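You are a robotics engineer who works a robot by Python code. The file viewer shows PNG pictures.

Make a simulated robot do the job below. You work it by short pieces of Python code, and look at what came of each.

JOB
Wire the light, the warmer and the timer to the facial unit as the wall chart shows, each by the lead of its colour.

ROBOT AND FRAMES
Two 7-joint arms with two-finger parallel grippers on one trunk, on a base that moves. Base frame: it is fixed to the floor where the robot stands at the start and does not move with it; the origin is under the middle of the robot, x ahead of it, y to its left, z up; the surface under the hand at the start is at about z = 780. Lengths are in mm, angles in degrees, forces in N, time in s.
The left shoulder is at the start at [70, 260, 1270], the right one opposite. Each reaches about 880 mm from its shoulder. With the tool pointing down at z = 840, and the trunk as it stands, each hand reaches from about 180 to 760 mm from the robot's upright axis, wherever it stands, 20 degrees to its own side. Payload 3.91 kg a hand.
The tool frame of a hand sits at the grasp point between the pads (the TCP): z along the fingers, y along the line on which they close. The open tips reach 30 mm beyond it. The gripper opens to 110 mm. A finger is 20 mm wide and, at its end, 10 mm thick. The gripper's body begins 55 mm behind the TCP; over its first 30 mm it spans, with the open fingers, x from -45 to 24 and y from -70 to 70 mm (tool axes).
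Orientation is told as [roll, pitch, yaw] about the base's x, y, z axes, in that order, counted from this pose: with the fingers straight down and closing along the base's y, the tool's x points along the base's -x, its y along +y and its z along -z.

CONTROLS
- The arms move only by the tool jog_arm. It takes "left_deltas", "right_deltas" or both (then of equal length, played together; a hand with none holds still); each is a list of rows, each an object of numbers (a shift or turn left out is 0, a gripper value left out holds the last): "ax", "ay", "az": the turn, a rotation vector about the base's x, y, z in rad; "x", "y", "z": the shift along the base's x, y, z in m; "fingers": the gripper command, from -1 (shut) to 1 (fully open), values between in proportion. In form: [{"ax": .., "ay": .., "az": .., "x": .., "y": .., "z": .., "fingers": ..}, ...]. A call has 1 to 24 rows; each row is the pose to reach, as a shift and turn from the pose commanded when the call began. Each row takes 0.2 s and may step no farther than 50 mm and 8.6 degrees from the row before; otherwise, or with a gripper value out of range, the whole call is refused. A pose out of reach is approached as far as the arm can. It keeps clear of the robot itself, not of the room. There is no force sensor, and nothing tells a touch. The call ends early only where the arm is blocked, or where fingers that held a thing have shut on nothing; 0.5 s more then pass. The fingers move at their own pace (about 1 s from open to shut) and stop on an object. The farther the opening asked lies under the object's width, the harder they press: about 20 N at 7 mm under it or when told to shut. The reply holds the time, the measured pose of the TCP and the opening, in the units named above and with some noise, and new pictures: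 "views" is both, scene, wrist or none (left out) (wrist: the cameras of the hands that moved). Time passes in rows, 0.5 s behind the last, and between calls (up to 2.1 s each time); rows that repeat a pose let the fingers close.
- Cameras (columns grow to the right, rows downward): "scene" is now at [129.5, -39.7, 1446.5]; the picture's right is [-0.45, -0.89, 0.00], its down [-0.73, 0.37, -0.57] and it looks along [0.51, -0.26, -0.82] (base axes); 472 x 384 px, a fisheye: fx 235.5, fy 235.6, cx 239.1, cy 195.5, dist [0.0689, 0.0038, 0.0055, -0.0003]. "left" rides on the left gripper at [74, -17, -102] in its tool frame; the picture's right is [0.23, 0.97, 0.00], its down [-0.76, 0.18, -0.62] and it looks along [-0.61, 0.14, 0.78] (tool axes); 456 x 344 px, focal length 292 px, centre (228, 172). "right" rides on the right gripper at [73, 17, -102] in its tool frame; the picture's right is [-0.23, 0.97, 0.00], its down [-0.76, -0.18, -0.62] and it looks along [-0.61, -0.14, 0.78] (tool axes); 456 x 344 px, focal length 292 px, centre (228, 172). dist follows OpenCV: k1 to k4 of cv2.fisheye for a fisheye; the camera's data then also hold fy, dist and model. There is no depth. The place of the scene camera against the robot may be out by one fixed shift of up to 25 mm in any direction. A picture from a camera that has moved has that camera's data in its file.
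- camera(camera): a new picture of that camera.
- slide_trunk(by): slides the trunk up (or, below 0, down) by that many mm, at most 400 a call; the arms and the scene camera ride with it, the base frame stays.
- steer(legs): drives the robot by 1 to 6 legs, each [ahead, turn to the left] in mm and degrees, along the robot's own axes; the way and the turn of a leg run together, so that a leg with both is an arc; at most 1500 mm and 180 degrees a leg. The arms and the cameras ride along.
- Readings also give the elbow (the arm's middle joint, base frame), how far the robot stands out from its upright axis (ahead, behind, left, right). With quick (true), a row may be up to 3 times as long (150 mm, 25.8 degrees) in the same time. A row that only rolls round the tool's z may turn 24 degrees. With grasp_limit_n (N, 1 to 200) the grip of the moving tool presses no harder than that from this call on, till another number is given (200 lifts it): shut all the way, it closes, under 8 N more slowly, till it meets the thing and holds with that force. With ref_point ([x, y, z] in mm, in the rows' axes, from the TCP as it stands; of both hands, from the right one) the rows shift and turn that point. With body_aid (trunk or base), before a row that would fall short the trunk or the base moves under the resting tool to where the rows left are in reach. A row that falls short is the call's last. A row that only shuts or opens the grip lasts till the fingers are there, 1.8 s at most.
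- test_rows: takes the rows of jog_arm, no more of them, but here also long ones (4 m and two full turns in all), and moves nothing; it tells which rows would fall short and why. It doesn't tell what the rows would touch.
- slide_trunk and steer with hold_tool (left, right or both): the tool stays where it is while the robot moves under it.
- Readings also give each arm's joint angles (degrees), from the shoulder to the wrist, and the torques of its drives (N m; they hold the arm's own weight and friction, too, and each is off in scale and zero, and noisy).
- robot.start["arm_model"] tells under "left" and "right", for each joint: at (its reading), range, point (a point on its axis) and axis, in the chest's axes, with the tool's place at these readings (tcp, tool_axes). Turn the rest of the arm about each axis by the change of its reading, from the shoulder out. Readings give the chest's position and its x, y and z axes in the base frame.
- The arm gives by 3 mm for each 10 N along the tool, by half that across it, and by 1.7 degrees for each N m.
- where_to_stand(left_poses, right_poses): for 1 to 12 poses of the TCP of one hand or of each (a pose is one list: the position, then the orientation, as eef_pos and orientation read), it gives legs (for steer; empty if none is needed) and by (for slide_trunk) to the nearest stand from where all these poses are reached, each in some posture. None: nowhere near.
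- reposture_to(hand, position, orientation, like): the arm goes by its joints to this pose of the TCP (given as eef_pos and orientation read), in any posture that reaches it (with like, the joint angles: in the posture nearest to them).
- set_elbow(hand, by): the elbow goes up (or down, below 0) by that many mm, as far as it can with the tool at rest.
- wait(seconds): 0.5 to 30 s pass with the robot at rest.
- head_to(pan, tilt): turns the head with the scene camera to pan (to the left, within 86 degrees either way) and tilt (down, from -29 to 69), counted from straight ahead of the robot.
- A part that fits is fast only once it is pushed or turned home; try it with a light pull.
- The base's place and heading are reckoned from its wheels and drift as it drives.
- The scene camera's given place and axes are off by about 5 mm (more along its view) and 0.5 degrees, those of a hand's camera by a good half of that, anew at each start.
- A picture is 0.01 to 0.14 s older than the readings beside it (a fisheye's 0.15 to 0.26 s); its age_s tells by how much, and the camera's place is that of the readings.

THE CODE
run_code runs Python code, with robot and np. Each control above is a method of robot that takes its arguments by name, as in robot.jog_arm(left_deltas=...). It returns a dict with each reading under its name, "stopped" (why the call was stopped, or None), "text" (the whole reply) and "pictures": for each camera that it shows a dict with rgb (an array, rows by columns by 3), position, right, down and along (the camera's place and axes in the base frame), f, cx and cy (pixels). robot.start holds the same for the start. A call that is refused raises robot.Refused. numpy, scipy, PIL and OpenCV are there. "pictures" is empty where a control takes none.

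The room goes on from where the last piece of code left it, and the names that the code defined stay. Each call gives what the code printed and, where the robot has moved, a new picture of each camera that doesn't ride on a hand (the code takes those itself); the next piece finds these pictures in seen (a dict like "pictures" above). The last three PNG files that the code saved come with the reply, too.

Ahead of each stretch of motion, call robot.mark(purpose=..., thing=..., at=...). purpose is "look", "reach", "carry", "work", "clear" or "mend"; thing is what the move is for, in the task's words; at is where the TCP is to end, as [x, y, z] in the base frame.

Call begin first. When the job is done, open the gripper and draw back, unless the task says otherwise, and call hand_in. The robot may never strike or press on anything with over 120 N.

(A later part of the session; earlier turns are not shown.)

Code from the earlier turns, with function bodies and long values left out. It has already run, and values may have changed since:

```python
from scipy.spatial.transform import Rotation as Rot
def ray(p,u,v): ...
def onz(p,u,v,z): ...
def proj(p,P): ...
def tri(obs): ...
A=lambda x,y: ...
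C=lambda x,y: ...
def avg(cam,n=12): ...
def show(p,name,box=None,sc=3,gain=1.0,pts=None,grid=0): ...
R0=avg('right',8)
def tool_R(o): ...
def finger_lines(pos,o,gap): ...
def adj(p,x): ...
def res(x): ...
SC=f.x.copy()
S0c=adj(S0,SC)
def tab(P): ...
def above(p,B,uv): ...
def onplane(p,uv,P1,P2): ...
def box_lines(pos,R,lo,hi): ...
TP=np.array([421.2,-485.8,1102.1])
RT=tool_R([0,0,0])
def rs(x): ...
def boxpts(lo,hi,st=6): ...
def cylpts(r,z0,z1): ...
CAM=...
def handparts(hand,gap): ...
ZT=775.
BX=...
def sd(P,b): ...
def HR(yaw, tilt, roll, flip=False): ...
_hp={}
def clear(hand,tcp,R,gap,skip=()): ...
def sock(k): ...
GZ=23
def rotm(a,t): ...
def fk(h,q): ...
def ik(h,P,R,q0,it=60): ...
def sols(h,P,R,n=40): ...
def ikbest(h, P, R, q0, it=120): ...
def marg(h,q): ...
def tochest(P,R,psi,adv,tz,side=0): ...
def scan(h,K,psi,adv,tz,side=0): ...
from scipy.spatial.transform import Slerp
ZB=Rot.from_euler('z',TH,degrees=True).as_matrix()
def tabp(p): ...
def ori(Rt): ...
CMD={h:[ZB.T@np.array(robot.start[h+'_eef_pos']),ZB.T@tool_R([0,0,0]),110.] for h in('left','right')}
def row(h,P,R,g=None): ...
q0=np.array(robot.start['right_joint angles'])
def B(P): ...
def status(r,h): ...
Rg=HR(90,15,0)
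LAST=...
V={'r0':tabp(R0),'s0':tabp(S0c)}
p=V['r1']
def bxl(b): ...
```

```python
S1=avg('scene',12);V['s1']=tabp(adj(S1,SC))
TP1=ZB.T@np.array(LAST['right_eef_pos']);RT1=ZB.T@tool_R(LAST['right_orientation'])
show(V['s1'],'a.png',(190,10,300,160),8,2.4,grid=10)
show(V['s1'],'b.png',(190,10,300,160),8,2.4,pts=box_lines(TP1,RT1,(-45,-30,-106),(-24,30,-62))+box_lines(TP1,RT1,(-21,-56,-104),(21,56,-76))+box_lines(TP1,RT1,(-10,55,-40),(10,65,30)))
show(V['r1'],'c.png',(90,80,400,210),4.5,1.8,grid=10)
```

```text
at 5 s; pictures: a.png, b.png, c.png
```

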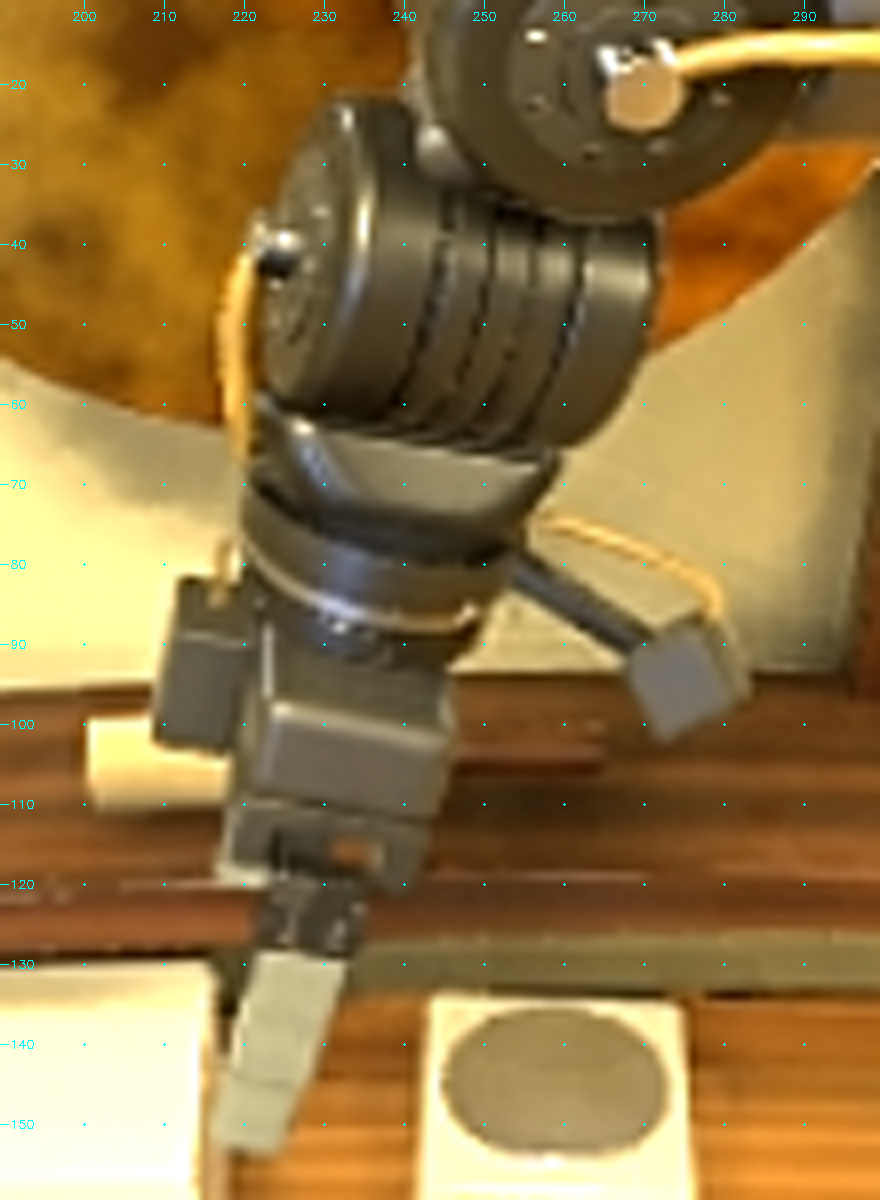

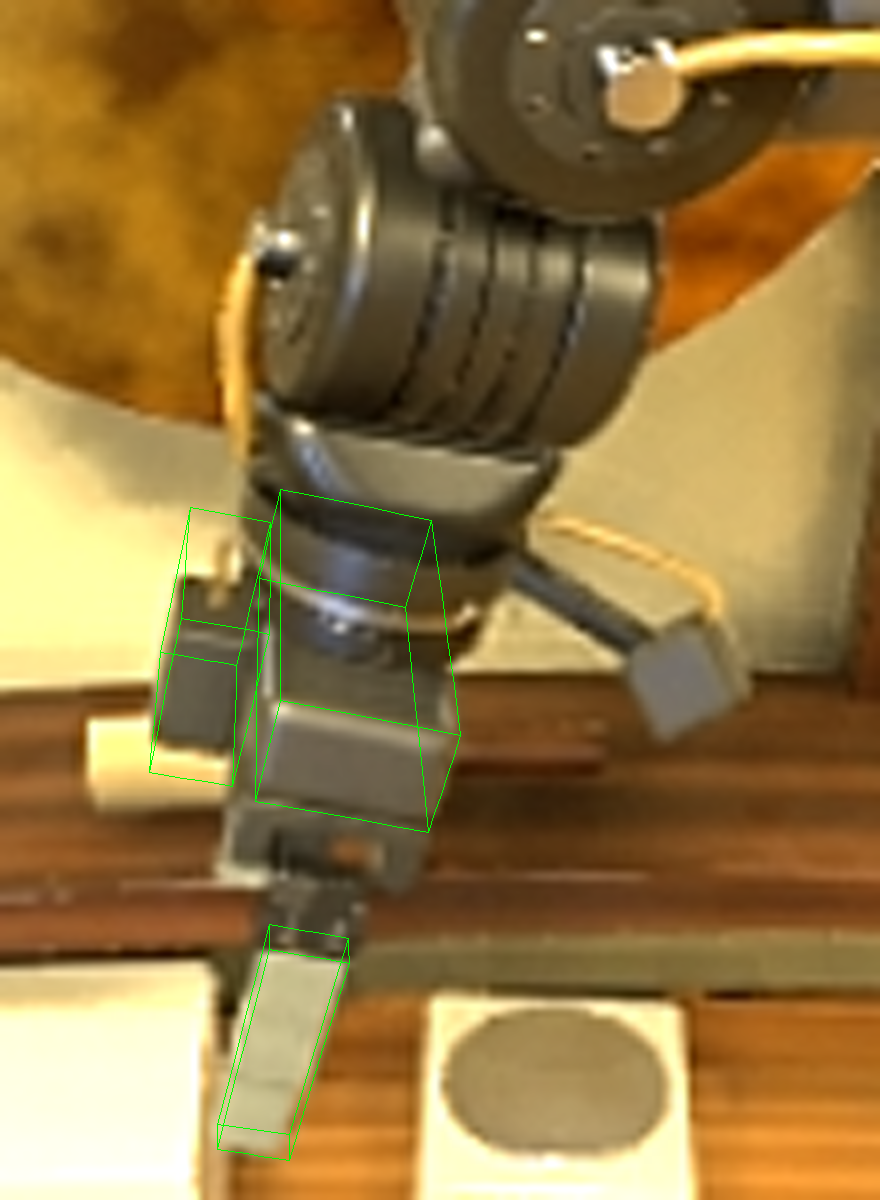

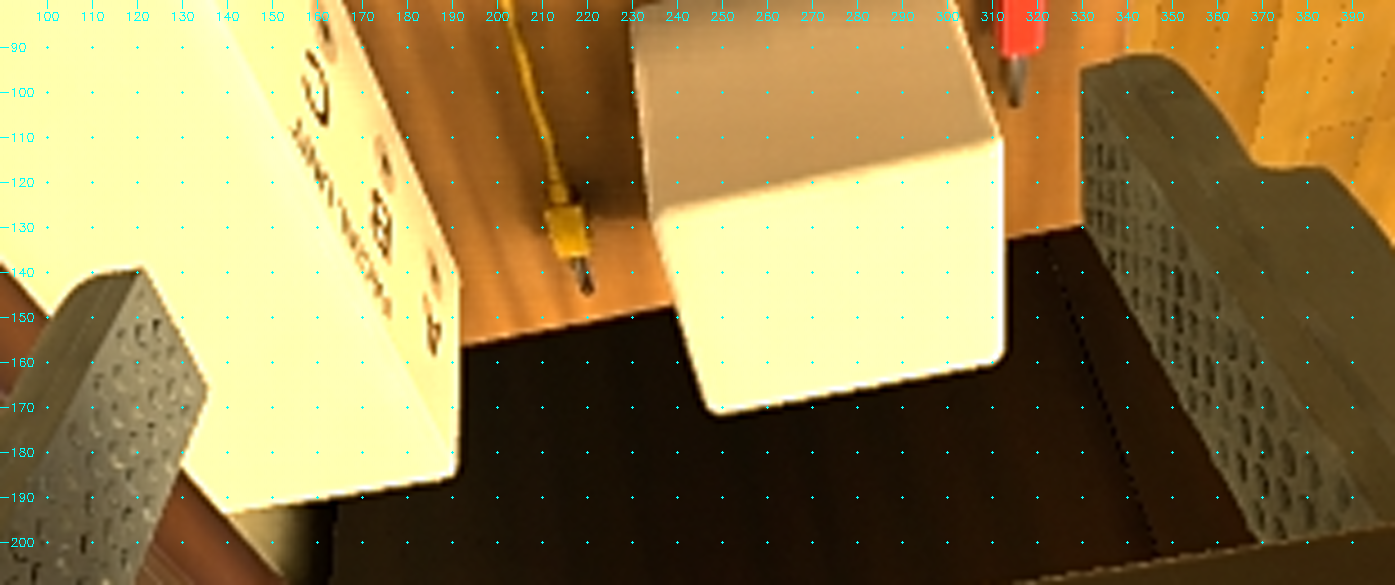

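```python
def handparts(hand,gap):
    g=gap/2;H={}
    f=np.vstack([boxpts((-9,g,26),(9,g+7,30),4),boxpts((-10,g,5),(10,g+10,26),5),boxpts((-11,g,-40),(11,g+14,5)),boxpts((-12,g-2,-75),(12,g+16,-40))])
    H['fing']=np.vstack([f,f*[1,-1,1]])
    H['rail']=boxpts((-24,-52,-75),(24,52,-55))
    H['body']=boxpts((-22,-57,-105),(22,57,-75))
    H['motor']=boxpts((-45,-18,-103),(-22,18,-62))
    H['cam']=CAM[hand][0]+boxpts((-12,-12,-25),(12,12,0))@CAM[hand][1].T
    H['wrist']=np.vstack([cylpts(33,-106,-150),cylpts(48,-155,-225),cylpts(58,-230,-305)])
    return H
_hp.clear()
def plan(h,wps,step=42.,astep=7.5,ease=True,blend=0.0):
    # wps: list of (P,R,gap|None); returns list of (P,R,gap)
    K=[tuple(CMD[h])]
    for P,R,g in wps:K.append((np.array(P,float),K[-1][1] if R is None else R,K[-1][2] if g is None else g))
    L=[max(np.linalg.norm(b[0]-a[0])/step,np.degrees(Rot.from_matrix(b[1]@a[1].T).magnitude())/astep,1e-3) for a,b in zip(K,K[1:])]
    T=np.r_[0,np.cumsum(L)];sl=Slerp(T,Rot.from_matrix([k[1] for k in K]));PP=np.array([k[0] for k in K])
    n=max(1,int(np.ceil(T[-1]+(1 if ease and T[-1]>1 else 0))));w=np.ones(n)
    if ease and n>2:w[0]=w[-1]=.5
    ts=np.cumsum(w)/w.sum()*T[-1];out=[]
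    for t in ts:
        t=min(t,T[-1]);b=min(blend,t,T[-1]-t);tt=np.linspace(t-b,t+b,7)
        P=np.array([np.interp(tt,T,PP[:,i]).mean() for i in range(3)])
        out.append((P,sl(t).as_matrix(),float(np.interp(t,T,[k[2] for k in K]))))
    return out
def check(h,pl,skip=(),held=None,test=True):
    c=[(clear(h,P,R,held or g,skip),i) for i,(P,R,g) in enumerate(pl)];print('rows',len(pl),'min clear',sorted(c)[:3])
    if test:
        sub=pl if len(pl)<=24 else [pl[int(round(i))] for i in np.linspace(0,len(pl)-1,24)]
        print(robot.test_rows(**{h+'_deltas':[row(h,P,R) for P,R,g in sub]})['text'])
def run(h,pl,**kw):
    global LAST
    for i in range(0,len(pl),24):
        ch=pl[i:i+24];g0=CMD[h][2];chg=any(abs(g-g0)>.01 for _,_,g in ch)
        LAST=robot.jog_arm(**{h+'_deltas':[row(h,P,R,g if chg else None) for P,R,g in ch]},**kw)
        CMD[h]=list(ch[-1])
        if LAST['stopped']:print(LAST['text']);break
    status(LAST,h);return LAST['stopped'] is None
Rg=HR(90,15,-9);G=np.array((635,156,786.))-Rg[:,2]*GZ
pl=plan('right',[(G-Rg[:,2]*125,Rg,40)]);check('right',pl)
run('right',pl)
def snap(name,h,n=6):
    V[name]=tabp(avg(h,n));V[name]['hand']=h;V[name]['tcp']=ZB.T@np.array(LAST[h+'_eef_pos']);V[name]['R']=ZB.T@tool_R(LAST[h+'_orientation']);V[name]['gap']=LAST[h+'_finger_gap'];V[name]['cmd']=list(CMD[h]);return V[name]
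p=snap('r2','right');show(p,'a.png',None,2.8,1.3,grid=20)
```

```text
rows 6 min clear [((43.8, 'unit', 'fing'), 5), ((55.4, 'unit', 'fing'), 4), ((68.1, 'shelf', 'fing'), 3)]
every row is in reach
t 6.9 stop None | tab [611.5 117.7 926.7] err [-1.1 -0.  -0.5] rot err [-0.2  0.   0.1] gap 39.7
 q [92.4, 21.6, -114.2, 88.2, -52.0, -6.1, 89.1] tq [24.67, 0.44, 7.41, -0.61, 0.64, -0.24, -0.05] elbow [ 544.1 -164.6 1273.6] chest [0.2, -0.3, 1270.9] [1.4, 0.3, 0.2]
at 7 s; pictures: scene, a.png
```

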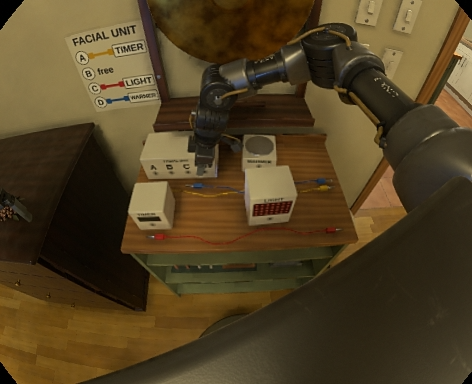

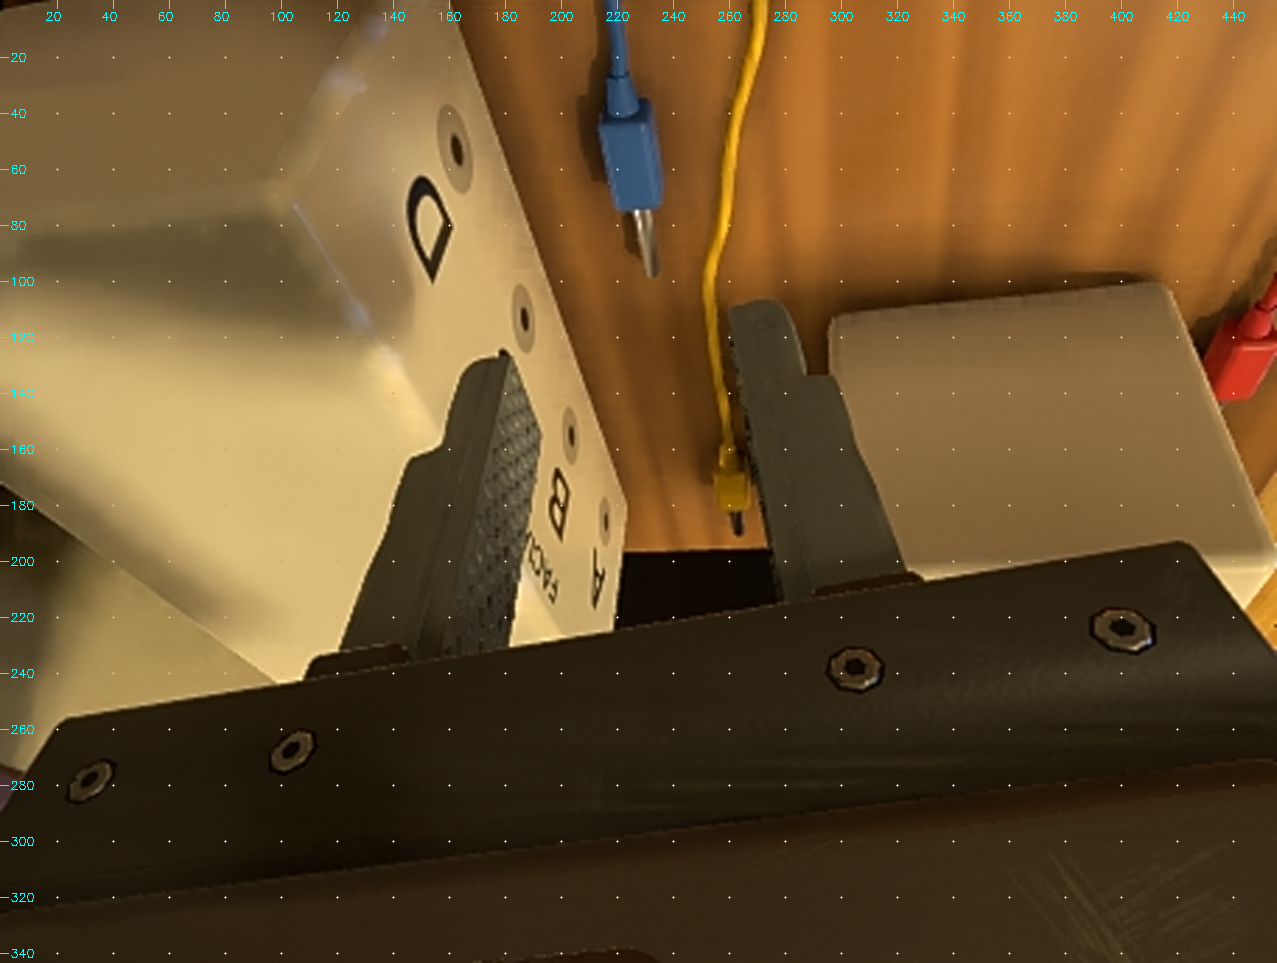

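```python
def dot(p,u,v,r=4):
    g=np.asarray(p['rgb'],float).mean(2)
    for _ in range(3):
        x0,y0=int(round(u)),int(round(v));ys,xs=np.mgrid[max(0,y0-r):y0+r+1,x0-r:x0+r+1];w=g[ys,xs]
        lo=w.min();hi=np.median(w);ww=np.clip((hi-(hi-lo)*.3)-w,0,(hi-lo)*.5);u,v=(ww*xs).sum()/ww.sum(),(ww*ys).sum()/ww.sum()
    return (round(float(u),2),round(float(v),2))
OB=[]  # (view,name,u,v,sigma)
for vw,L,r_ in(('r1',dict(D=(145,49),C=(161.5,86.5),B=(175,116),A=(186,140.5)),4),('r2',dict(D=(163,53),C=(187,113),B=(203.5,155),A=(216,186)),8)):
    for k,uv in L.items(): d=dot(V[vw],*uv,r_);print(vw,k,d);OB.append((vw,k,*d,.3))
show(V['r2'],'a.png',(190,10,280,110),10,1.5,grid=10)
show(V['r1'],'b.png',(160,25,205,85),16,1.5,grid=5)
show(V['r2'],'c.png',(150,95,310,200),8,2,grid=10)
```

```text
r1 D (145.22, 49.28)
r1 C (161.78, 86.3)
r1 B (175.3, 116.18)
r1 A (190.9, 137.5)
r2 D (162.66, 53.07)
r2 C (186.94, 113.5)
r2 B (203.7, 155.04)
r2 A (224.94, 182.27)
at 7 s; pictures: a.png, b.png, c.png
```

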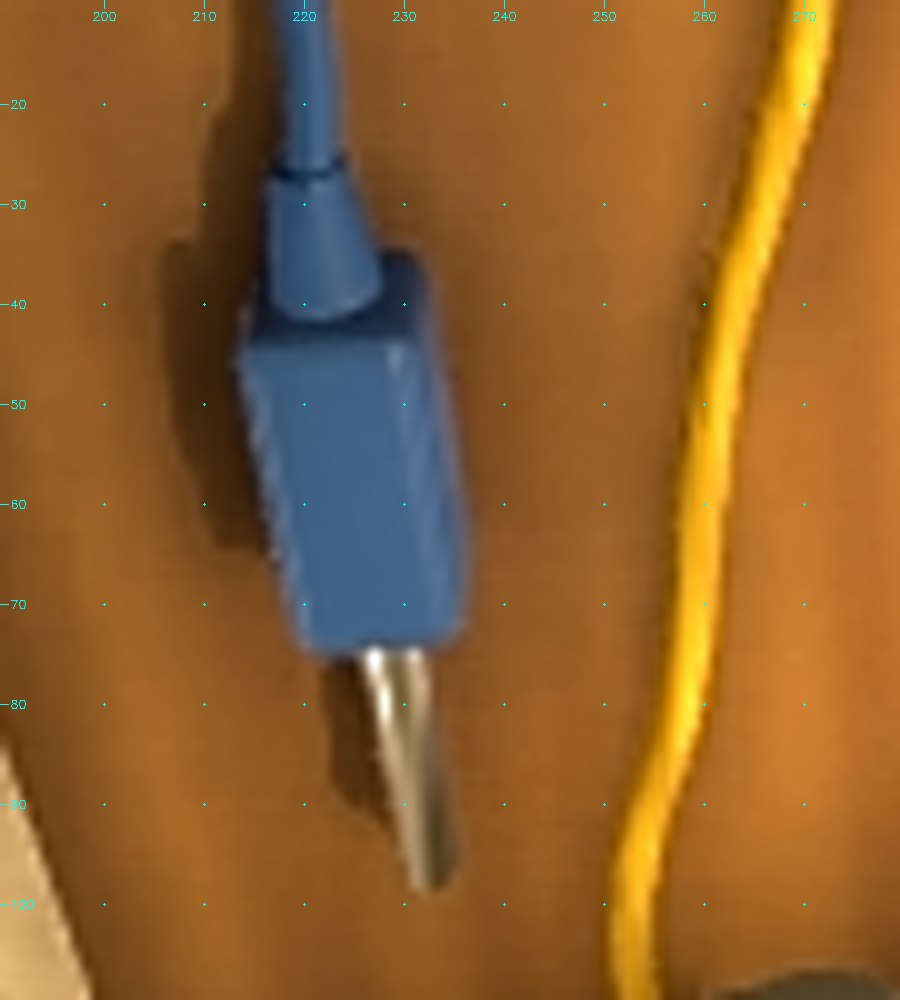

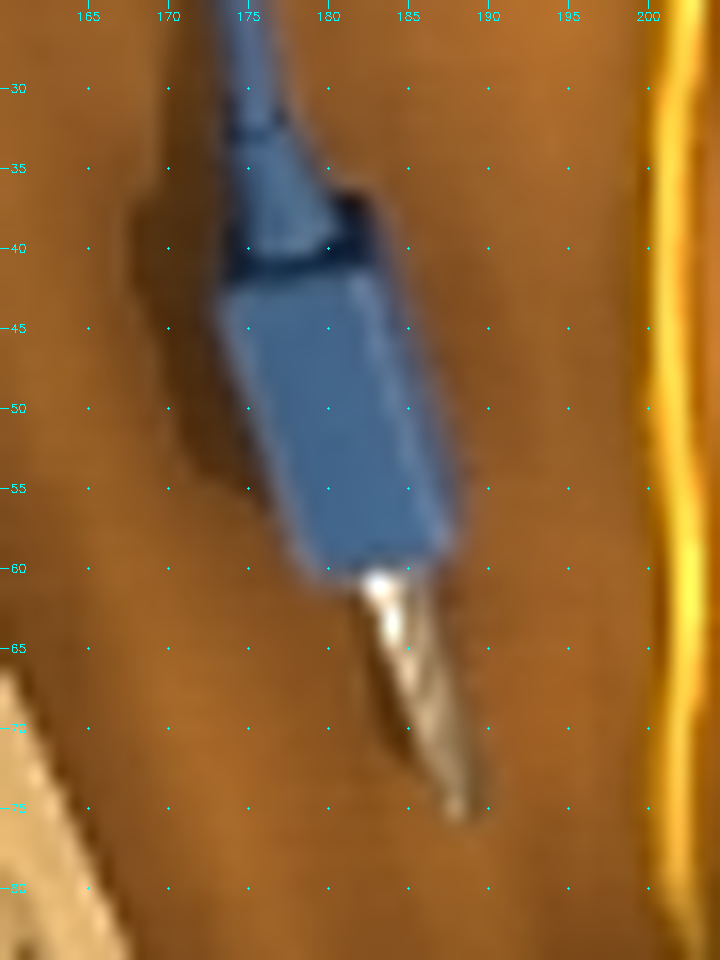

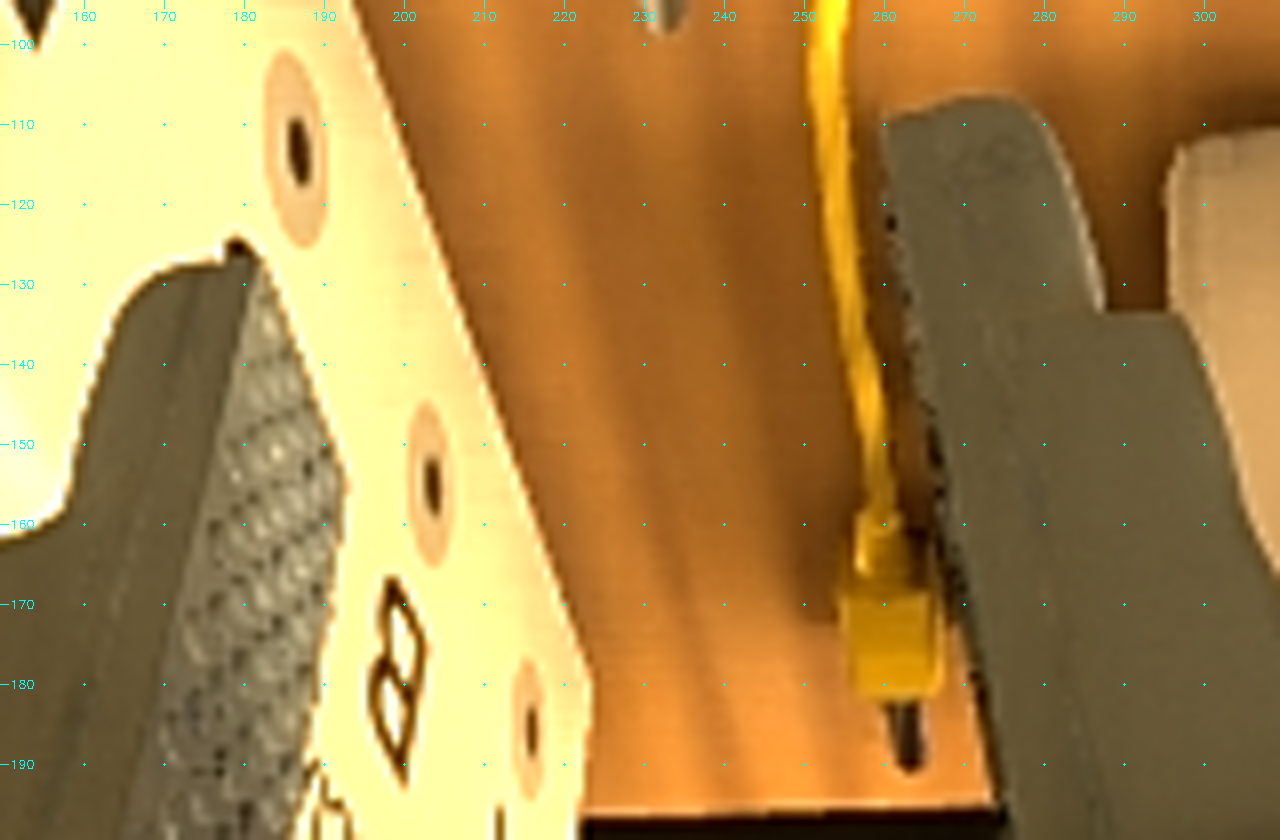

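```python
PAR={};PRI={}
def par(n,val,sig): PAR[n]=np.array(val,float);PRI[n]=(np.array(val,float),np.array(sig,float)*np.ones(len(val)))
par('he_right',[0]*6,[3,3,5,.3,.3,.3]);par('he_left',[0]*6,[3,3,5,.3,.3,.3]);par('sc',[0]*6,[8,8,8,.5,.5,.5]);par('zt',[778],[10])
par('unit',[680,220,-1.4,260,140,100],[20,20,5,20,20,20]);par('timer',[474,286,1,110,110,100],[20,20,5,20,20,20]);par('light',[478,-80,3,129,110,149],[20,20,5,20,20,20]);par('warm',[695,-69,-4.5,120,120,72],[20,20,5,20,20,20])
par('sk',[33,60],[5,3]);par('plug',[16,29,29],[3,4,4]);par('fin',[9,0,30],[1,.5,.7])
for n,v in dict(BL=(637,158,90),YL=(630,327,90),RL=(444,272,90),BR=(640,-295,-90),YR=(608,-295,-90),RR=(440,-277,-90)).items():par(n,v,[30,30,20])
def Rz(a):a=np.radians(a);return np.array([[np.cos(a),-np.sin(a),0],[np.sin(a),np.cos(a),0],[0,0,1]])
SOFF=dict(A=('unit',1.5),B=('unit',.5),C=('unit',-.5),D=('unit',-1.5),T=('timer',0),L=('light',0),W=('warm',0))
def pt(X,f,vw=None):
    if isinstance(f,str):
        if f in SOFF:
            b=X[SOFF[f][0]];return np.array([b[0],b[1],X['zt'][0]+X['sk'][0]])+Rz(b[2])@[0,SOFF[f][1]*X['sk'][1],0]+(X['d'+f] if 'd'+f in X else 0)
        return X[f]
    if f[0]=='box':  # (depth 0/1, side +1 left/-1 right, height 0/1)
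        b=X[f[1]];return np.array([b[0],b[1],X['zt'][0]])+Rz(b[2])@[f[2]*b[4]+(1-2*f[2])*1.2,f[3]*(b[3]/2-1.2),f[4]*b[5]+(1-2*f[4])*1.2]
    if f[0]=='plug': # along: -1 rear, 1 front, 2 pin tip ; side ; up
        b=X[f[1]];w,l,pn=X['plug'];a=l/2+pn if f[2]==2 else f[2]*l/2
        return np.array([b[0],b[1],X['zt'][0]+w/2])+Rz(b[2])@[a,f[3]*w/2,f[4]*w/2]
    if f[0]=='fin':
        xw,dy,zt=X['fin'];v=V[vw];return v['tcp']+v['R']@[f[1]*xw,f[2]*(v['gap']/2+dy),zt]
    if f[0]=='held': # plug in the hand: centre x,y,z in tool axes, tilt, yaw, roll
        b=X[f[1]];w,l,pn=X['plug'];a=l/2+pn if f[2]==2 else f[2]*l/2;v=V[vw]
        return v['tcp']+v['R']@(b[:3]+heldR(b)@[a,f[3]*w/2,f[4]*w/2])
    if f[0]=='tool':
        v=V[vw];return v['tcp']+v['R']@np.array(f[1:4],float)
def heldR(b): return HR(0,b[3],0).T@Rot.from_euler('ZX',[b[4],b[5]],degrees=True).as_matrix()
def cam(X,vw,rigid=False):
    p=V[vw];q={k:p[k] for k in p if k!='rgb'};M=np.array([p['right'],p['down'],p['along']]).T
    if 'hand' in p:
        x=X['he_'+p['hand']]
        if rigid:
            o,M=HE0[p['hand']];o=p['tcp']+p['R']@o;M=p['R']@M
        else:o=p['position']
        o=o+M@x[:3];M=M@Rot.from_rotvec(np.radians(x[3:])).as_matrix()
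        if not rigid and 'n_'+vw in X:
            x=X['n_'+vw];o=o+x[:3];M=Rot.from_rotvec(np.radians(x[3:])).as_matrix()@M
    else:
        x=X[p.get('sc','sc')];o=p['position']+x[:3];M=Rot.from_rotvec(np.radians(x[3:])).as_matrix()@M
    if 'odo' in p and not rigid:
        x=X[p['odo']];Z=Rz(x[2]);o=Z@o+[x[0],x[1],0];M=Z@M
    q['position']=o;q['right'],q['down'],q['along']=M.T;return q
def vc(vw,rigid=False):
    q=cam(PAR,vw,rigid);q['rgb']=V[vw]['rgb'];return q
V['r0'].update(hand='right',tcp=ZB.T@TP,R=ZB.T@RT,gap=110);V['r1'].update(hand='right',tcp=TP1,R=RT1,gap=110)
V['s0'].update(tcp=ZB.T@TP,R=ZB.T@RT,gap=110);V['s1'].update(tcp=TP1,R=RT1,gap=110)
HE0={}
def he0(h):
    L=[v for v in V.values() if v.get('hand')==h]
    o=np.array([v['R'].T@(v['position']-v['tcp']) for v in L]);M=Rot.from_matrix([v['R'].T@np.array([v['right'],v['down'],v['along']]).T for v in L])
    HE0[h]=(o.mean(0),M.mean().as_matrix());return o,np.degrees((M*M.mean().inv()).magnitude())
print(he0('right'))
OB=[o for o in OB if o[1]!='A']+[('r1','A',186.1,140.4,.4),('r2','A',215.9,185.6,.3)]
OB+=[('s0',k,*uv,.4) for k,uv in dict(A=(154.9,172.6),B=(170.8,172),C=(187.4,171.5),D=(204.2,171.3),T=(152,223.8),L=(269.3,218),W=(258.4,165.6)).items()]
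bx=lambda n,a,b,c:('box',n,a,b,c);pg=lambda n,a,b,c:('plug',n,a,b,c)
OB+=[('s0',f,*uv,.7) for f,uv in [(bx('unit',0,1,0),(148.3,178.6)),(bx('unit',0,-1,0),(215.5,176.5)),(bx('unit',0,1,1),(139,159)),(bx('unit',0,-1,1),(213.5,156.5)),(bx('unit',1,1,1),(148.5,132.2)),(bx('unit',1,-1,1),(215.5,129.8)),
(bx('timer',0,1,0),(139.5,229.3)),(bx('timer',0,-1,0),(171,228.1)),(bx('timer',0,1,1),(127.5,212.3)),(bx('timer',0,-1,1),(162,211.3)),(bx('timer',1,1,1),(134.5,182.7)),(bx('timer',1,-1,1),(166.5,180.7)),
(bx('light',0,1,0),(248.7,225)),(bx('light',0,-1,0),(288,221)),(bx('light',0,1,1),(250.3,198.3)),(bx('light',0,-1,1),(296.8,194.8)),(bx('light',1,1,1),(245.5,168.2)),(bx('light',1,-1,1),(287.8,164.7)),
(bx('warm',0,1,0),(242.2,170.6)),(bx('warm',0,1,1),(242,158)),(bx('warm',1,1,1),(243.2,134.2)),(bx('warm',1,-1,1),(274.3,134.7)),(bx('warm',0,-1,1),(275.8,158.5)),
(pg('RL',0,0,0),(158.7,236)),(pg('RR',0,0,0),(330.3,229.4)),(pg('BL',0,0,0),(197.3,185)),(pg('BR',0,0,0),(320.9,180)),(pg('YR',0,0,0),(323,187.3)),(pg('RL',2,0,0),(145.7,236)),(pg('RR',2,0,0),(342.5,228.7))]]
OB+=[('s0',('fin',-1,1),326.6,130.5,1),('s0',('fin',1,-1),362.6,124.9,.6),('s0',('fin',-1,-1),357.6,120.3,.6),('s1',('tool',0,62,30),220.2,153.3,.6)]
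OB+=[('r0',f,*uv,s_) for f,uv,s_ in [(bx('light',1,-1,1),(358,83),1.5),(bx('light',1,-1,0),(320.5,42),1.5),(bx('warm',0,-1,0),(305,108),1),(bx('warm',0,-1,1),(314,129.5),1.5),(bx('warm',1,-1,1),(279.5,194),1),(bx('warm',1,1,1),(344,204.5),1),(bx('warm',1,-1,0),(274.3,167),1.5),(bx('unit',0,-1,0),(429,123.5),1),(pg('YR',0,0,0),(207,33),.6),(pg('BR',0,0,0),(204,58),.6),(pg('YR',2,0,0),(173.8,30),.6),(pg('BR',2,0,0),(172.2,51.7),.6)]]
OB+=[('r1',f,*uv,s_) for f,uv,s_ in [(bx('unit',0,-1,0),(134,9.5),1),(bx('unit',0,1,0),(191.8,141),1),(bx('unit',0,1,1),(191,185),1),(bx('unit',1,-1,0),(40,30),1),(bx('timer',1,-1,0),(230,82),1),(bx('timer',0,-1,0),(295.5,66.7),1),(bx('timer',0,-1,1),(312.3,110.5),1),(bx('timer',0,1,1),(312,159.5),1),(bx('timer',1,1,1),(247.7,171.3),1),(bx('timer',1,-1,1),(234.7,127),1.5),
(pg('BL',-1,0,1),(178,41.8),.4),(pg('BL',1,0,1),(183,60.2),.4),(pg('BL',2,0,0),(188.5,75),.5),(pg('RL',-1,0,1),(316.9,76.8),.4),(pg('RL',1,0,1),(316.7,91.6),.4),(pg('RL',2,0,0),(315.2,102.3),.5),(pg('YL',-1,0,1),(215.1,125.6),.5),(pg('YL',1,0,1),(217,136.7),.4),(pg('YL',2,0,0),(220.1,143.9),.5),
(('fin',1,-1),(121.3,138.8),.5),(('fin',-1,-1),(136.2,165.5),.5),(('fin',1,1),(329.6,95),.5)]]
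OB+=[('r2',f,*uv,s_) for f,uv,s_ in [(bx('unit',0,1,0),(223.5,179.5),1),(bx('timer',1,-1,0),(296.5,112.5),1.5),(bx('timer',0,-1,0),(416,101),1.5),(bx('timer',0,-1,1),(456,197),2),
(pg('BL',-1,0,1),(222,43.6),.4),(pg('BL',1,0,1),(227.3,74.6),.4),(pg('BL',2,0,0),(233,97.3),.5),(pg('YL',-1,0,1),(260.5,168.7),.5),(pg('YL',1,0,1),(261.3,181.9),.4),(pg('YL',2,0,0),(263.2,189.7),.5),
(('fin',1,-1),(181.5,126.3),.5),(('fin',-1,-1),(193,154.5),.5),(('fin',1,1),(259.7,109.5),.5)]]
def BA(free=None,verbose=True):
    for vw in V:
        if 'hand' in V[vw] and 'n_'+vw not in PAR:par('n_'+vw,[0]*6,[.5,.5,.5,.08,.08,.08])
    names=list(free or PAR);sz=np.r_[0,np.cumsum([len(PAR[n]) for n in names])]
    byv={}
    for o in OB:byv.setdefault(o[0],[]).append(o)
    class Tr(dict):
        def __getitem__(s,k):s.used.add(k);return dict.__getitem__(s,k)
    def rv(X,vw):
        cs={};r=[]
        for _,f,u,v,s_ in byv[vw]:
            rg=(not isinstance(f,str)) and f[0] in('fin','held','tool')
            if rg not in cs:cs[rg]=cam(X,vw,rg)
            r.append((proj(cs[rg],pt(X,f,vw))-(u,v))/s_)
        return np.concatenate(r)
    for it in range(5):
        H=np.zeros((sz[-1],sz[-1]));g=np.zeros(sz[-1]);RR={}
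        for i,n in enumerate(names):
            s_=slice(sz[i],sz[i+1]);H[s_,s_]+=np.diag(1/PRI[n][1]**2);g[s_]+=(PAR[n]-PRI[n][0])/PRI[n][1]**2
        for vw in byv:
            X=Tr(PAR);X.used=set();r0=rv(X,vw);RR[vw]=r0;J=np.zeros((len(r0),sz[-1]))
            for i,n in enumerate(names):
                if n in X.used:
                    for j in range(len(PAR[n])):
                        Y=dict(PAR);Y[n]=PAR[n].copy();Y[n][j]+=1e-3;J[:,sz[i]+j]=(rv(Y,vw)-r0)/1e-3
            w=np.ones(len(r0)) if it<2 else np.minimum(1,2/np.maximum(np.abs(r0),1e-9))
            H+=J.T@(J*w[:,None]);g+=J.T@(r0*w)
        d=-np.linalg.solve(H,g)
        for i,n in enumerate(names):PAR[n]=PAR[n]+d[sz[i]:sz[i+1]]
    Cv=np.linalg.inv(H);sdv=np.sqrt(np.diag(Cv));global COV;COV=(names,sz,Cv)
    for i,n in enumerate(names):
        if verbose and not n.startswith('n_') and (verbose is True or n in verbose):print(n,np.round(PAR[n],2).tolist(),'+-',sdv[sz[i]:sz[i+1]])
    for vw in byv:
        r=RR[vw].reshape(-1,2)
        for o,e in zip(byv[vw],r):
            if np.abs(e).max()>2.3:print('  big',o[:2],e*o[4])
    print('rms',{vw:round(float(np.sqrt(np.mean(RR[vw]**2))),1) for vw in RR})
    global ZT;ZT=PAR['zt'][0]
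    for n in('unit','timer','light','warm'):b=PAR[n];BX[n]=(b[0],b[1],b[2],b[3],b[4],ZT,ZT+b[5])
    BX['table']=(400,11,0,766,460,ZT-300,ZT)
BA()
```

```text
(array([[  73. ,   17.6, -103.7],
       [  70.8,   17.6, -101.4],
       [  71.9,   17.3, -102.6]]), array([0.1, 0.1, 0.1]))
he_right [1.2, -3.46, -8.62, 0.09, 0.09, 0.06] +- [0.5 0.6 0.9 0.1 0.2 0.1]
he_left [0.0, 0.0, 0.0, 0.0, 0.0, 0.0] +- [3.  3.  5.  0.3 0.3 0.3]
sc [3.81, -2.01, 0.35, -0.1, 0.32, 0.01] +- [2.2 2.7 2.2 0.2 0.2 0.2]
zt [781.65] +- [2.]
unit [673.78, 210.9, -2.0, 256.31, 136.71, 107.52] +- [1.1 1.6 0.2 1.8 1.5 1.5]
timer [469.03, 276.7, 0.35, 108.42, 109.16, 105.87] +- [1.  1.8 0.4 1.4 1.1 1.2]
light [474.53, -82.48, 3.12, 127.26, 108.75, 147.81] +- [1.2 1.  0.6 1.6 1.6 2. ]
warm [687.25, -69.4, -4.88, 119.22, 127.28, 70.94] +- [1.5 1.1 0.5 1.5 1.9 1.8]
sk [34.56, 59.76] +- [0.8 0.4]
plug [13.95, 28.42, 30.09] +- [1.2 0.4 0.6]
fin [9.49, 0.97, 29.93] +- [0.2 0.2 0.7]
BL [631.8, 147.09, 85.6] +- [0.9 1.4 0.5]
YL [623.95, 312.99, 85.65] +- [1.1 2.5 0.8]
RL [441.8, 256.57, 89.89] +- [1.  1.9 1. ]
BR [634.86, -294.84, -90.29] +- [1.4 1.1 1.5]
YR [601.77, -295.13, -84.08] +- [1.2 1.1 1.3]
RR [436.48, -275.83, -90.88] +- [2.6 2.2 4.3]
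rms {'r1': 0.5, 'r2': 0.4, 's0': 0.4, 's1': 0.5, 'r0': 0.6}
at 7 s; pictures: none, as the robot has not moved
```

```python
PRI['plug']=(np.array([16,29,29.]),np.array([.4,4,4]));BA(verbose=['zt','BL','plug'])
def dirv(yaw):return np.array([np.cos(np.radians(yaw)),np.sin(np.radians(yaw)),0])
b=PAR['BL'];Rg=HR(b[2],15,-11)
Pg=pt(PAR,pg('BL',0,0,0))-dirv(b[2])*2.5+[-2,0,0]
G=Pg-Rg[:,2]*30
for s_ in(0,10,20,30,45):print(clear('right',G-Rg[:,2]*s_,Rg,28,('table',)),clear('right',G-Rg[:,2]*s_,Rg,28))
pl=plan('right',[(G-Rg[:,2]*35,Rg,28)]);check('right',pl)
run('right',pl)
p=snap('r3','right')
def pgl(n,kind='plug',vw=None):
    c=lambda a,b_,c_:pt(PAR,(kind,n,a,b_,c_),vw)
    return [[c(-1,-1,1),c(1,-1,1),c(1,1,1),c(-1,1,1),c(-1,-1,1)],[c(-1,-1,1),c(-1,-1,-1),c(-1,1,-1),c(-1,1,1)],c(2,0,0)]
show(vc('r3'),'a.png',None,2.8,1.3,pts=pgl('BL')+[pt(PAR,k) for k in 'ABCD'],grid=20)
show(p,'b.png',(170,20,280,160),8,1.5,grid=10)
```

```text
zt [781.08] +- [2.]
plug [15.8, 28.28, 30.61] +- [0.4 0.4 0.5]
BL [631.48, 146.23, 85.43] +- [0.9 1.2 0.5]
rms {'r1': 0.5, 'r2': 0.4, 's0': 0.4, 's1': 0.5, 'r0': 0.6}
(7.7, 'unit', 'rail') (1.6, 'table', 'fing')
(9.7, 'unit', 'rail') (9.7, 'unit', 'rail')
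(12.1, 'unit', 'rail') (12.1, 'unit', 'rail')
(18.5, 'light', 'cam') (18.5, 'light', 'cam')
(18.8, 'light', 'cam') (18.8, 'light', 'cam')
rows 3 min clear [((17.4, 'light', 'cam'), 2), ((24.5, 'unit', 'fing'), 0), ((25.5, 'unit', 'fing'), 1)]
every row is in reach
t 7.9 stop None | tab [616.  128.1 848.9] err [ 0.   0.2 -1.7] rot err [0.2 0.2 0.2] gap 27.8
 q [83.5, 17.5, -116.5, 79.5, -45.7, -12.1, 88.4] tq [24.61, 0.43, 7.06, -0.24, 0.55, -0.27, -0.05] elbow [ 542.7 -138.3 1216.3] chest [0.0, -0.3, 1273.4] [1.4, 0.3, 0.2]
at 8 s; pictures: scene, a.png, b.png
```

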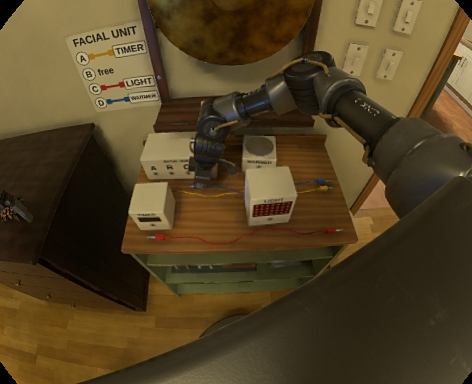

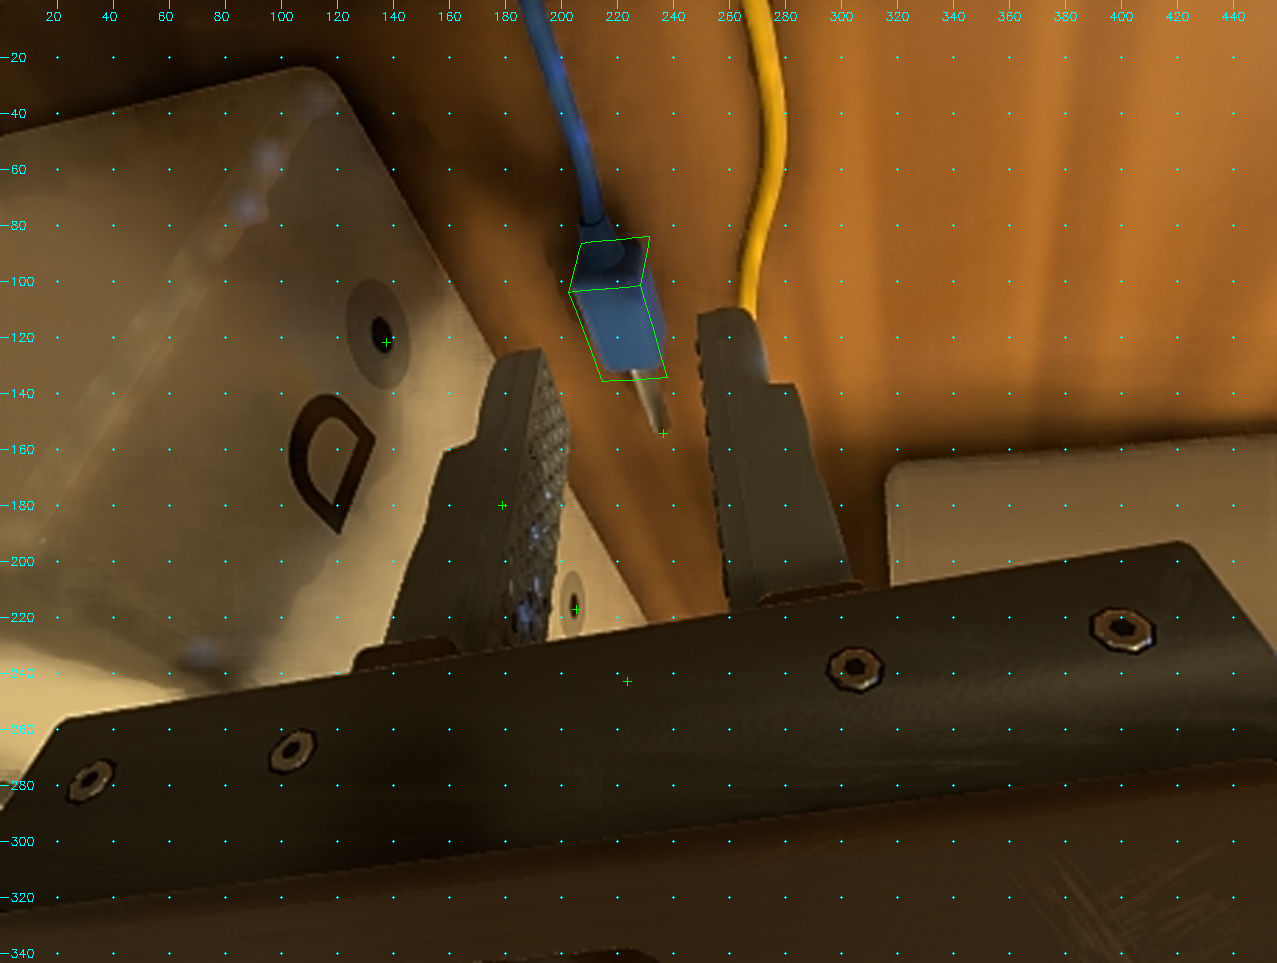

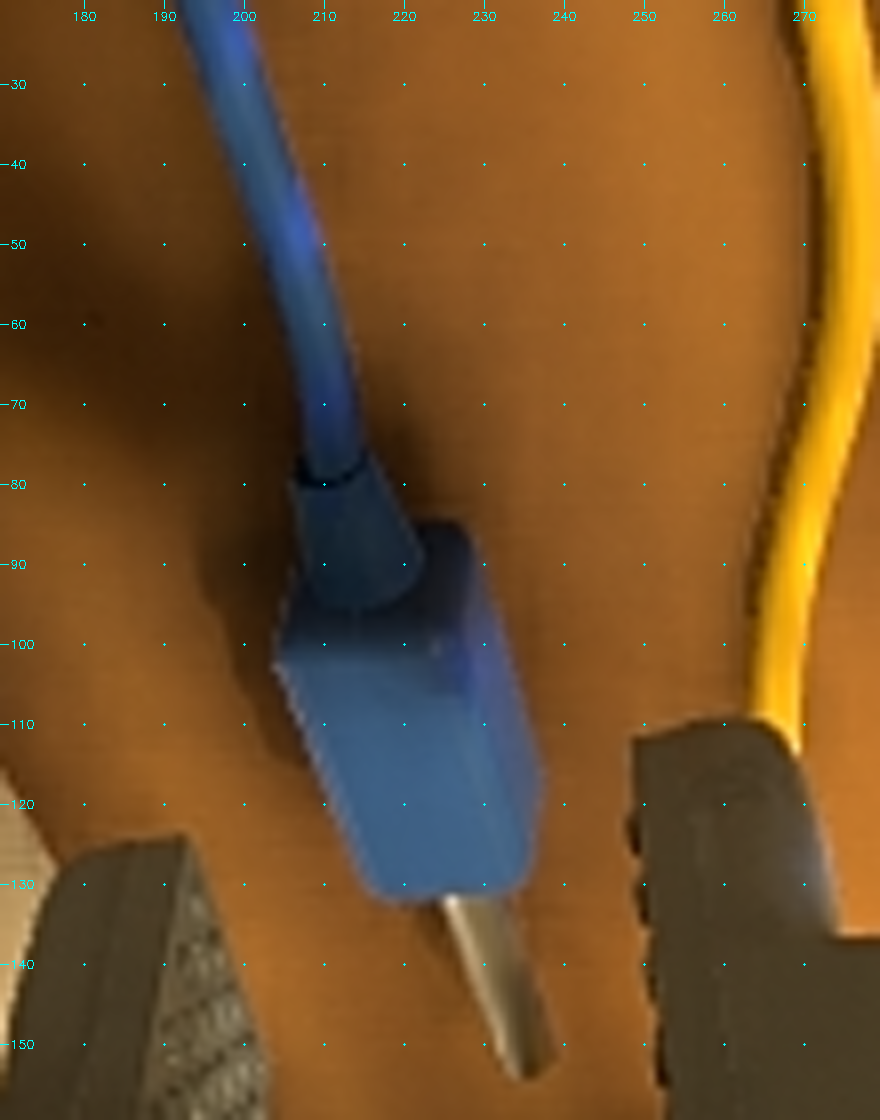

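```python
PRI['plug']=(np.array([14,29,29.]),np.array([.5,4,4]))
OB+=[('r3','D',*dot(V['r3'],136,119,10),.3),('r3','B',*dot(V['r3'],204.5,215.5,5),.3),('r3',pg('BL',-1,0,1),215,101,.5),('r3',pg('BL',1,0,1),225,131.7,.5),('r3',pg('BL',2,0,0),235.7,152,.5),('r3',('fin',1,-1),192.8,123.7,.5),('r3',('fin',1,1),248.3,111.8,.5)]
print(he0('right'))
for k in('r2','r3'):v=V[k];print(v['cmd'][1].T@(v['position']-v['cmd'][0]))
for k in PRI:
    if k.startswith('n_'):PRI[k]=(PRI[k][0],np.array([.7,.7,.7,.1,.1,.1]))
par('n_r3',[0]*6,[.7,.7,.7,.1,.1,.1])
BA();print({k:np.round(v,2).tolist() for k,v in PAR.items() if k[:2]=='n_'})
print(robot.camera(camera='right').keys())
show(vc('r3'),'b.png',(170,60,280,160),8,1.5,pts=pgl('BL'))
def fkt(h,r):
    p,R,_,_=fk(h,r[h+'_joint angles']);Cx=np.array(r['chest axes']).T;return ZB.T@(Cx@p+r['chest position'])
print(fkt('right',LAST),CMD['right'][0])
```

```text
(array([[  73. ,   17.6, -103.7],
       [  70.8,   17.6, -101.4],
       [  71.9,   17.3, -102.6],
       [  72.8,   17.4, -102.1]]), array([0.1, 0.1, 0.1, 0.1]))
[  71.7   18.3 -102.6]
[  73.4   17.2 -100.2]
he_right [1.54, -3.06, -8.59, 0.14, 0.01, 0.04] +- [0.5 0.6 0.9 0.1 0.2 0.1]
he_left [0.0, 0.0, 0.0, 0.0, 0.0, 0.0] +- [3.  3.  5.  0.3 0.3 0.3]
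sc [3.93, -1.82, 0.4, -0.11, 0.33, -0.0] +- [2.2 2.6 2.1 0.2 0.2 0.2]
zt [780.86] +- [1.6]
unit [674.29, 210.86, -2.02, 256.6, 137.09, 107.69] +- [1.  1.4 0.2 1.6 1.5 1.5]
timer [469.28, 276.85, 0.31, 108.43, 109.28, 106.2] +- [1.  1.7 0.4 1.4 1.  1.1]
light [474.76, -82.62, 3.15, 127.29, 108.71, 148.3] +- [1.2 1.  0.6 1.6 1.6 1.9]
warm [687.64, -69.58, -4.91, 119.22, 127.3, 71.2] +- [1.5 1.1 0.5 1.5 1.9 1.7]
sk [34.79, 59.88] +- [0.6 0.4]
plug [14.0, 27.96, 30.23] +- [0.5 0.4 0.4]
fin [9.5, 1.01, 29.94] +- [0.1 0.2 0.7]
BL [632.18, 147.13, 85.53] +- [0.8 1.2 0.4]
YL [624.5, 313.16, 85.61] +- [1.  2.  0.8]
RL [441.97, 256.78, 89.72] +- [1.  1.7 1. ]
BR [635.16, -295.27, -90.33] +- [1.4 1.1 1.5]
YR [602.02, -295.53, -84.13] +- [1.3 1.1 1.4]
RR [436.73, -276.33, -90.93] +- [2.6 2.1 4.3]
rms {'r1': 0.5, 'r2': 0.5, 's0': 0.4, 's1': 0.5, 'r0': 0.6, 'r3': 0.7}
{'n_r0': [-0.03, 0.07, -0.11, 0.01, 0.0, 0.01], 'n_r1': [-0.11, -0.45, 0.08, -0.02, 0.04, -0.03], 'n_r2': [0.33, -0.09, -0.26, -0.03, -0.02, -0.01], 'n_r3': [-0.13, 0.63, 0.27, 0.04, -0.01, 0.02]}
dict_keys(['stopped', 'text', 'taken', 'pictures'])
[615.9 127.9 849.9] [616.  127.9 850.6]
at 8 s; pictures: b.png
```

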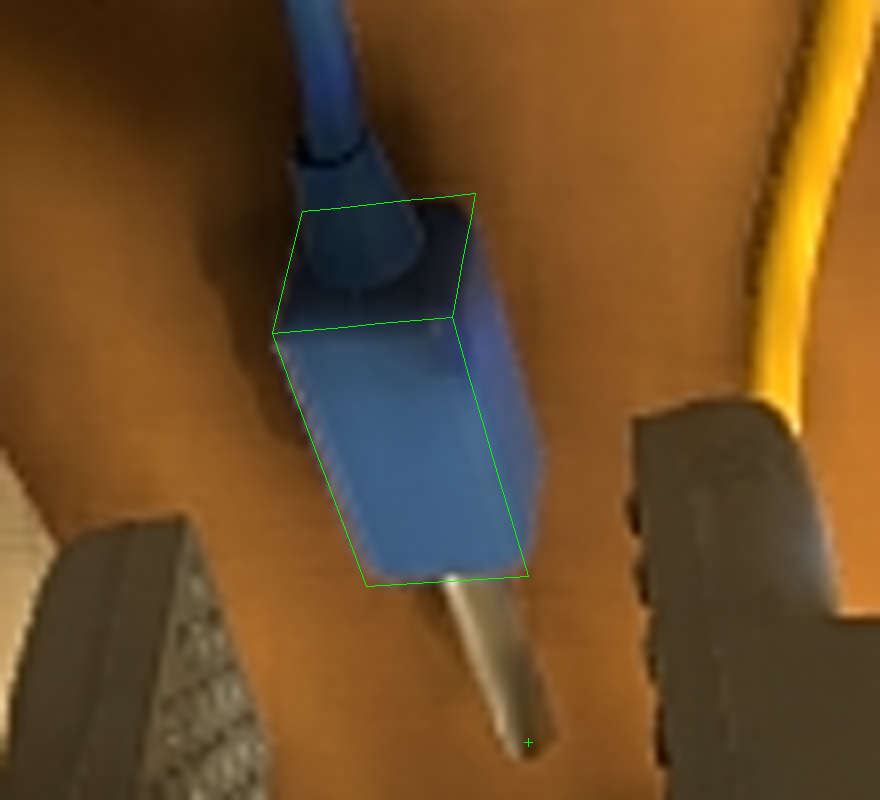

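```python
PRI['plug']=(np.array([15,29,29.]),np.array([.5,4,4]));BA(verbose=['zt','BL'])
def tipz(P,R,gap):
    c=np.array([[x,s_*(gap/2+y),30] for x in(-9.5,9.5) for s_ in(1,-1) for y in(0,8)]);return (P+c@R.T)[:,2].min()
def gpose(Pg,R,gap,h=1.2):
    G=Pg-R[:,2]*30;dz=tipz(G,R,gap)-(ZT+h);return G+R[:,2]*dz/-R[2,2]
b=PAR['BL'];Pg=pt(PAR,pg('BL',0,0,0))-dirv(b[2])*2.0
R1=HR(b[2],15,-9);G1=gpose(Pg+[-2.5,0,0],R1,28,1.8)
R2=HR(b[2],15,-2);G2=gpose(Pg+[-12,0,0],R2,18,1.2)
print(clear('right',G1,R1,28,('table',)),clear('right',G2,R2,18,('table',)),G1,G2,R2.T@(Pg+[-12,0,0]-G2))
pl=plan('right',[(G1,R1,28)],step=22,ease=False)+[((G1+G2)/2+[0,0,.3],HR(b[2],15,-5.5),21),(G2,R2,21),(G2,R2,0)]
run('right',pl)
p=snap('r4','right');show(p,'a.png',None,2.8,1.5,grid=20);show(p,'b.png',(170,60,280,190),8,2,grid=10)
```

```text
zt [780.58] +- [1.6]
BL [632.0, 146.7, 85.43] +- [0.8 1.2 0.4]
rms {'r1': 0.5, 'r2': 0.5, 's0': 0.4, 's1': 0.5, 'r0': 0.6, 'r3': 0.6}
(4.7, 'unit', 'body') (-0.2, 'unit', 'body') [624.2 137.3 816.9] [618.4 137.9 813.8] [-0.  -0.  26.7]
t 9.1 stop None | tab [617.6 138.2 816.7] err [-0.8  0.4  2.9] rot err [ 0.1 -0.6  0.1] gap 14.4
 q [79.0, 14.4, -115.2, 66.3, -45.0, 0.3, 82.9] tq [22.68, 0.18, 5.38, -1.28, 0.4, -0.02, -0.06] elbow [ 530.9 -121.4 1188.5] chest [-2.0, 0.6, 1272.0] [1.4, 0.3, 0.2]
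at 9 s; pictures: scene, a.png, b.png
```

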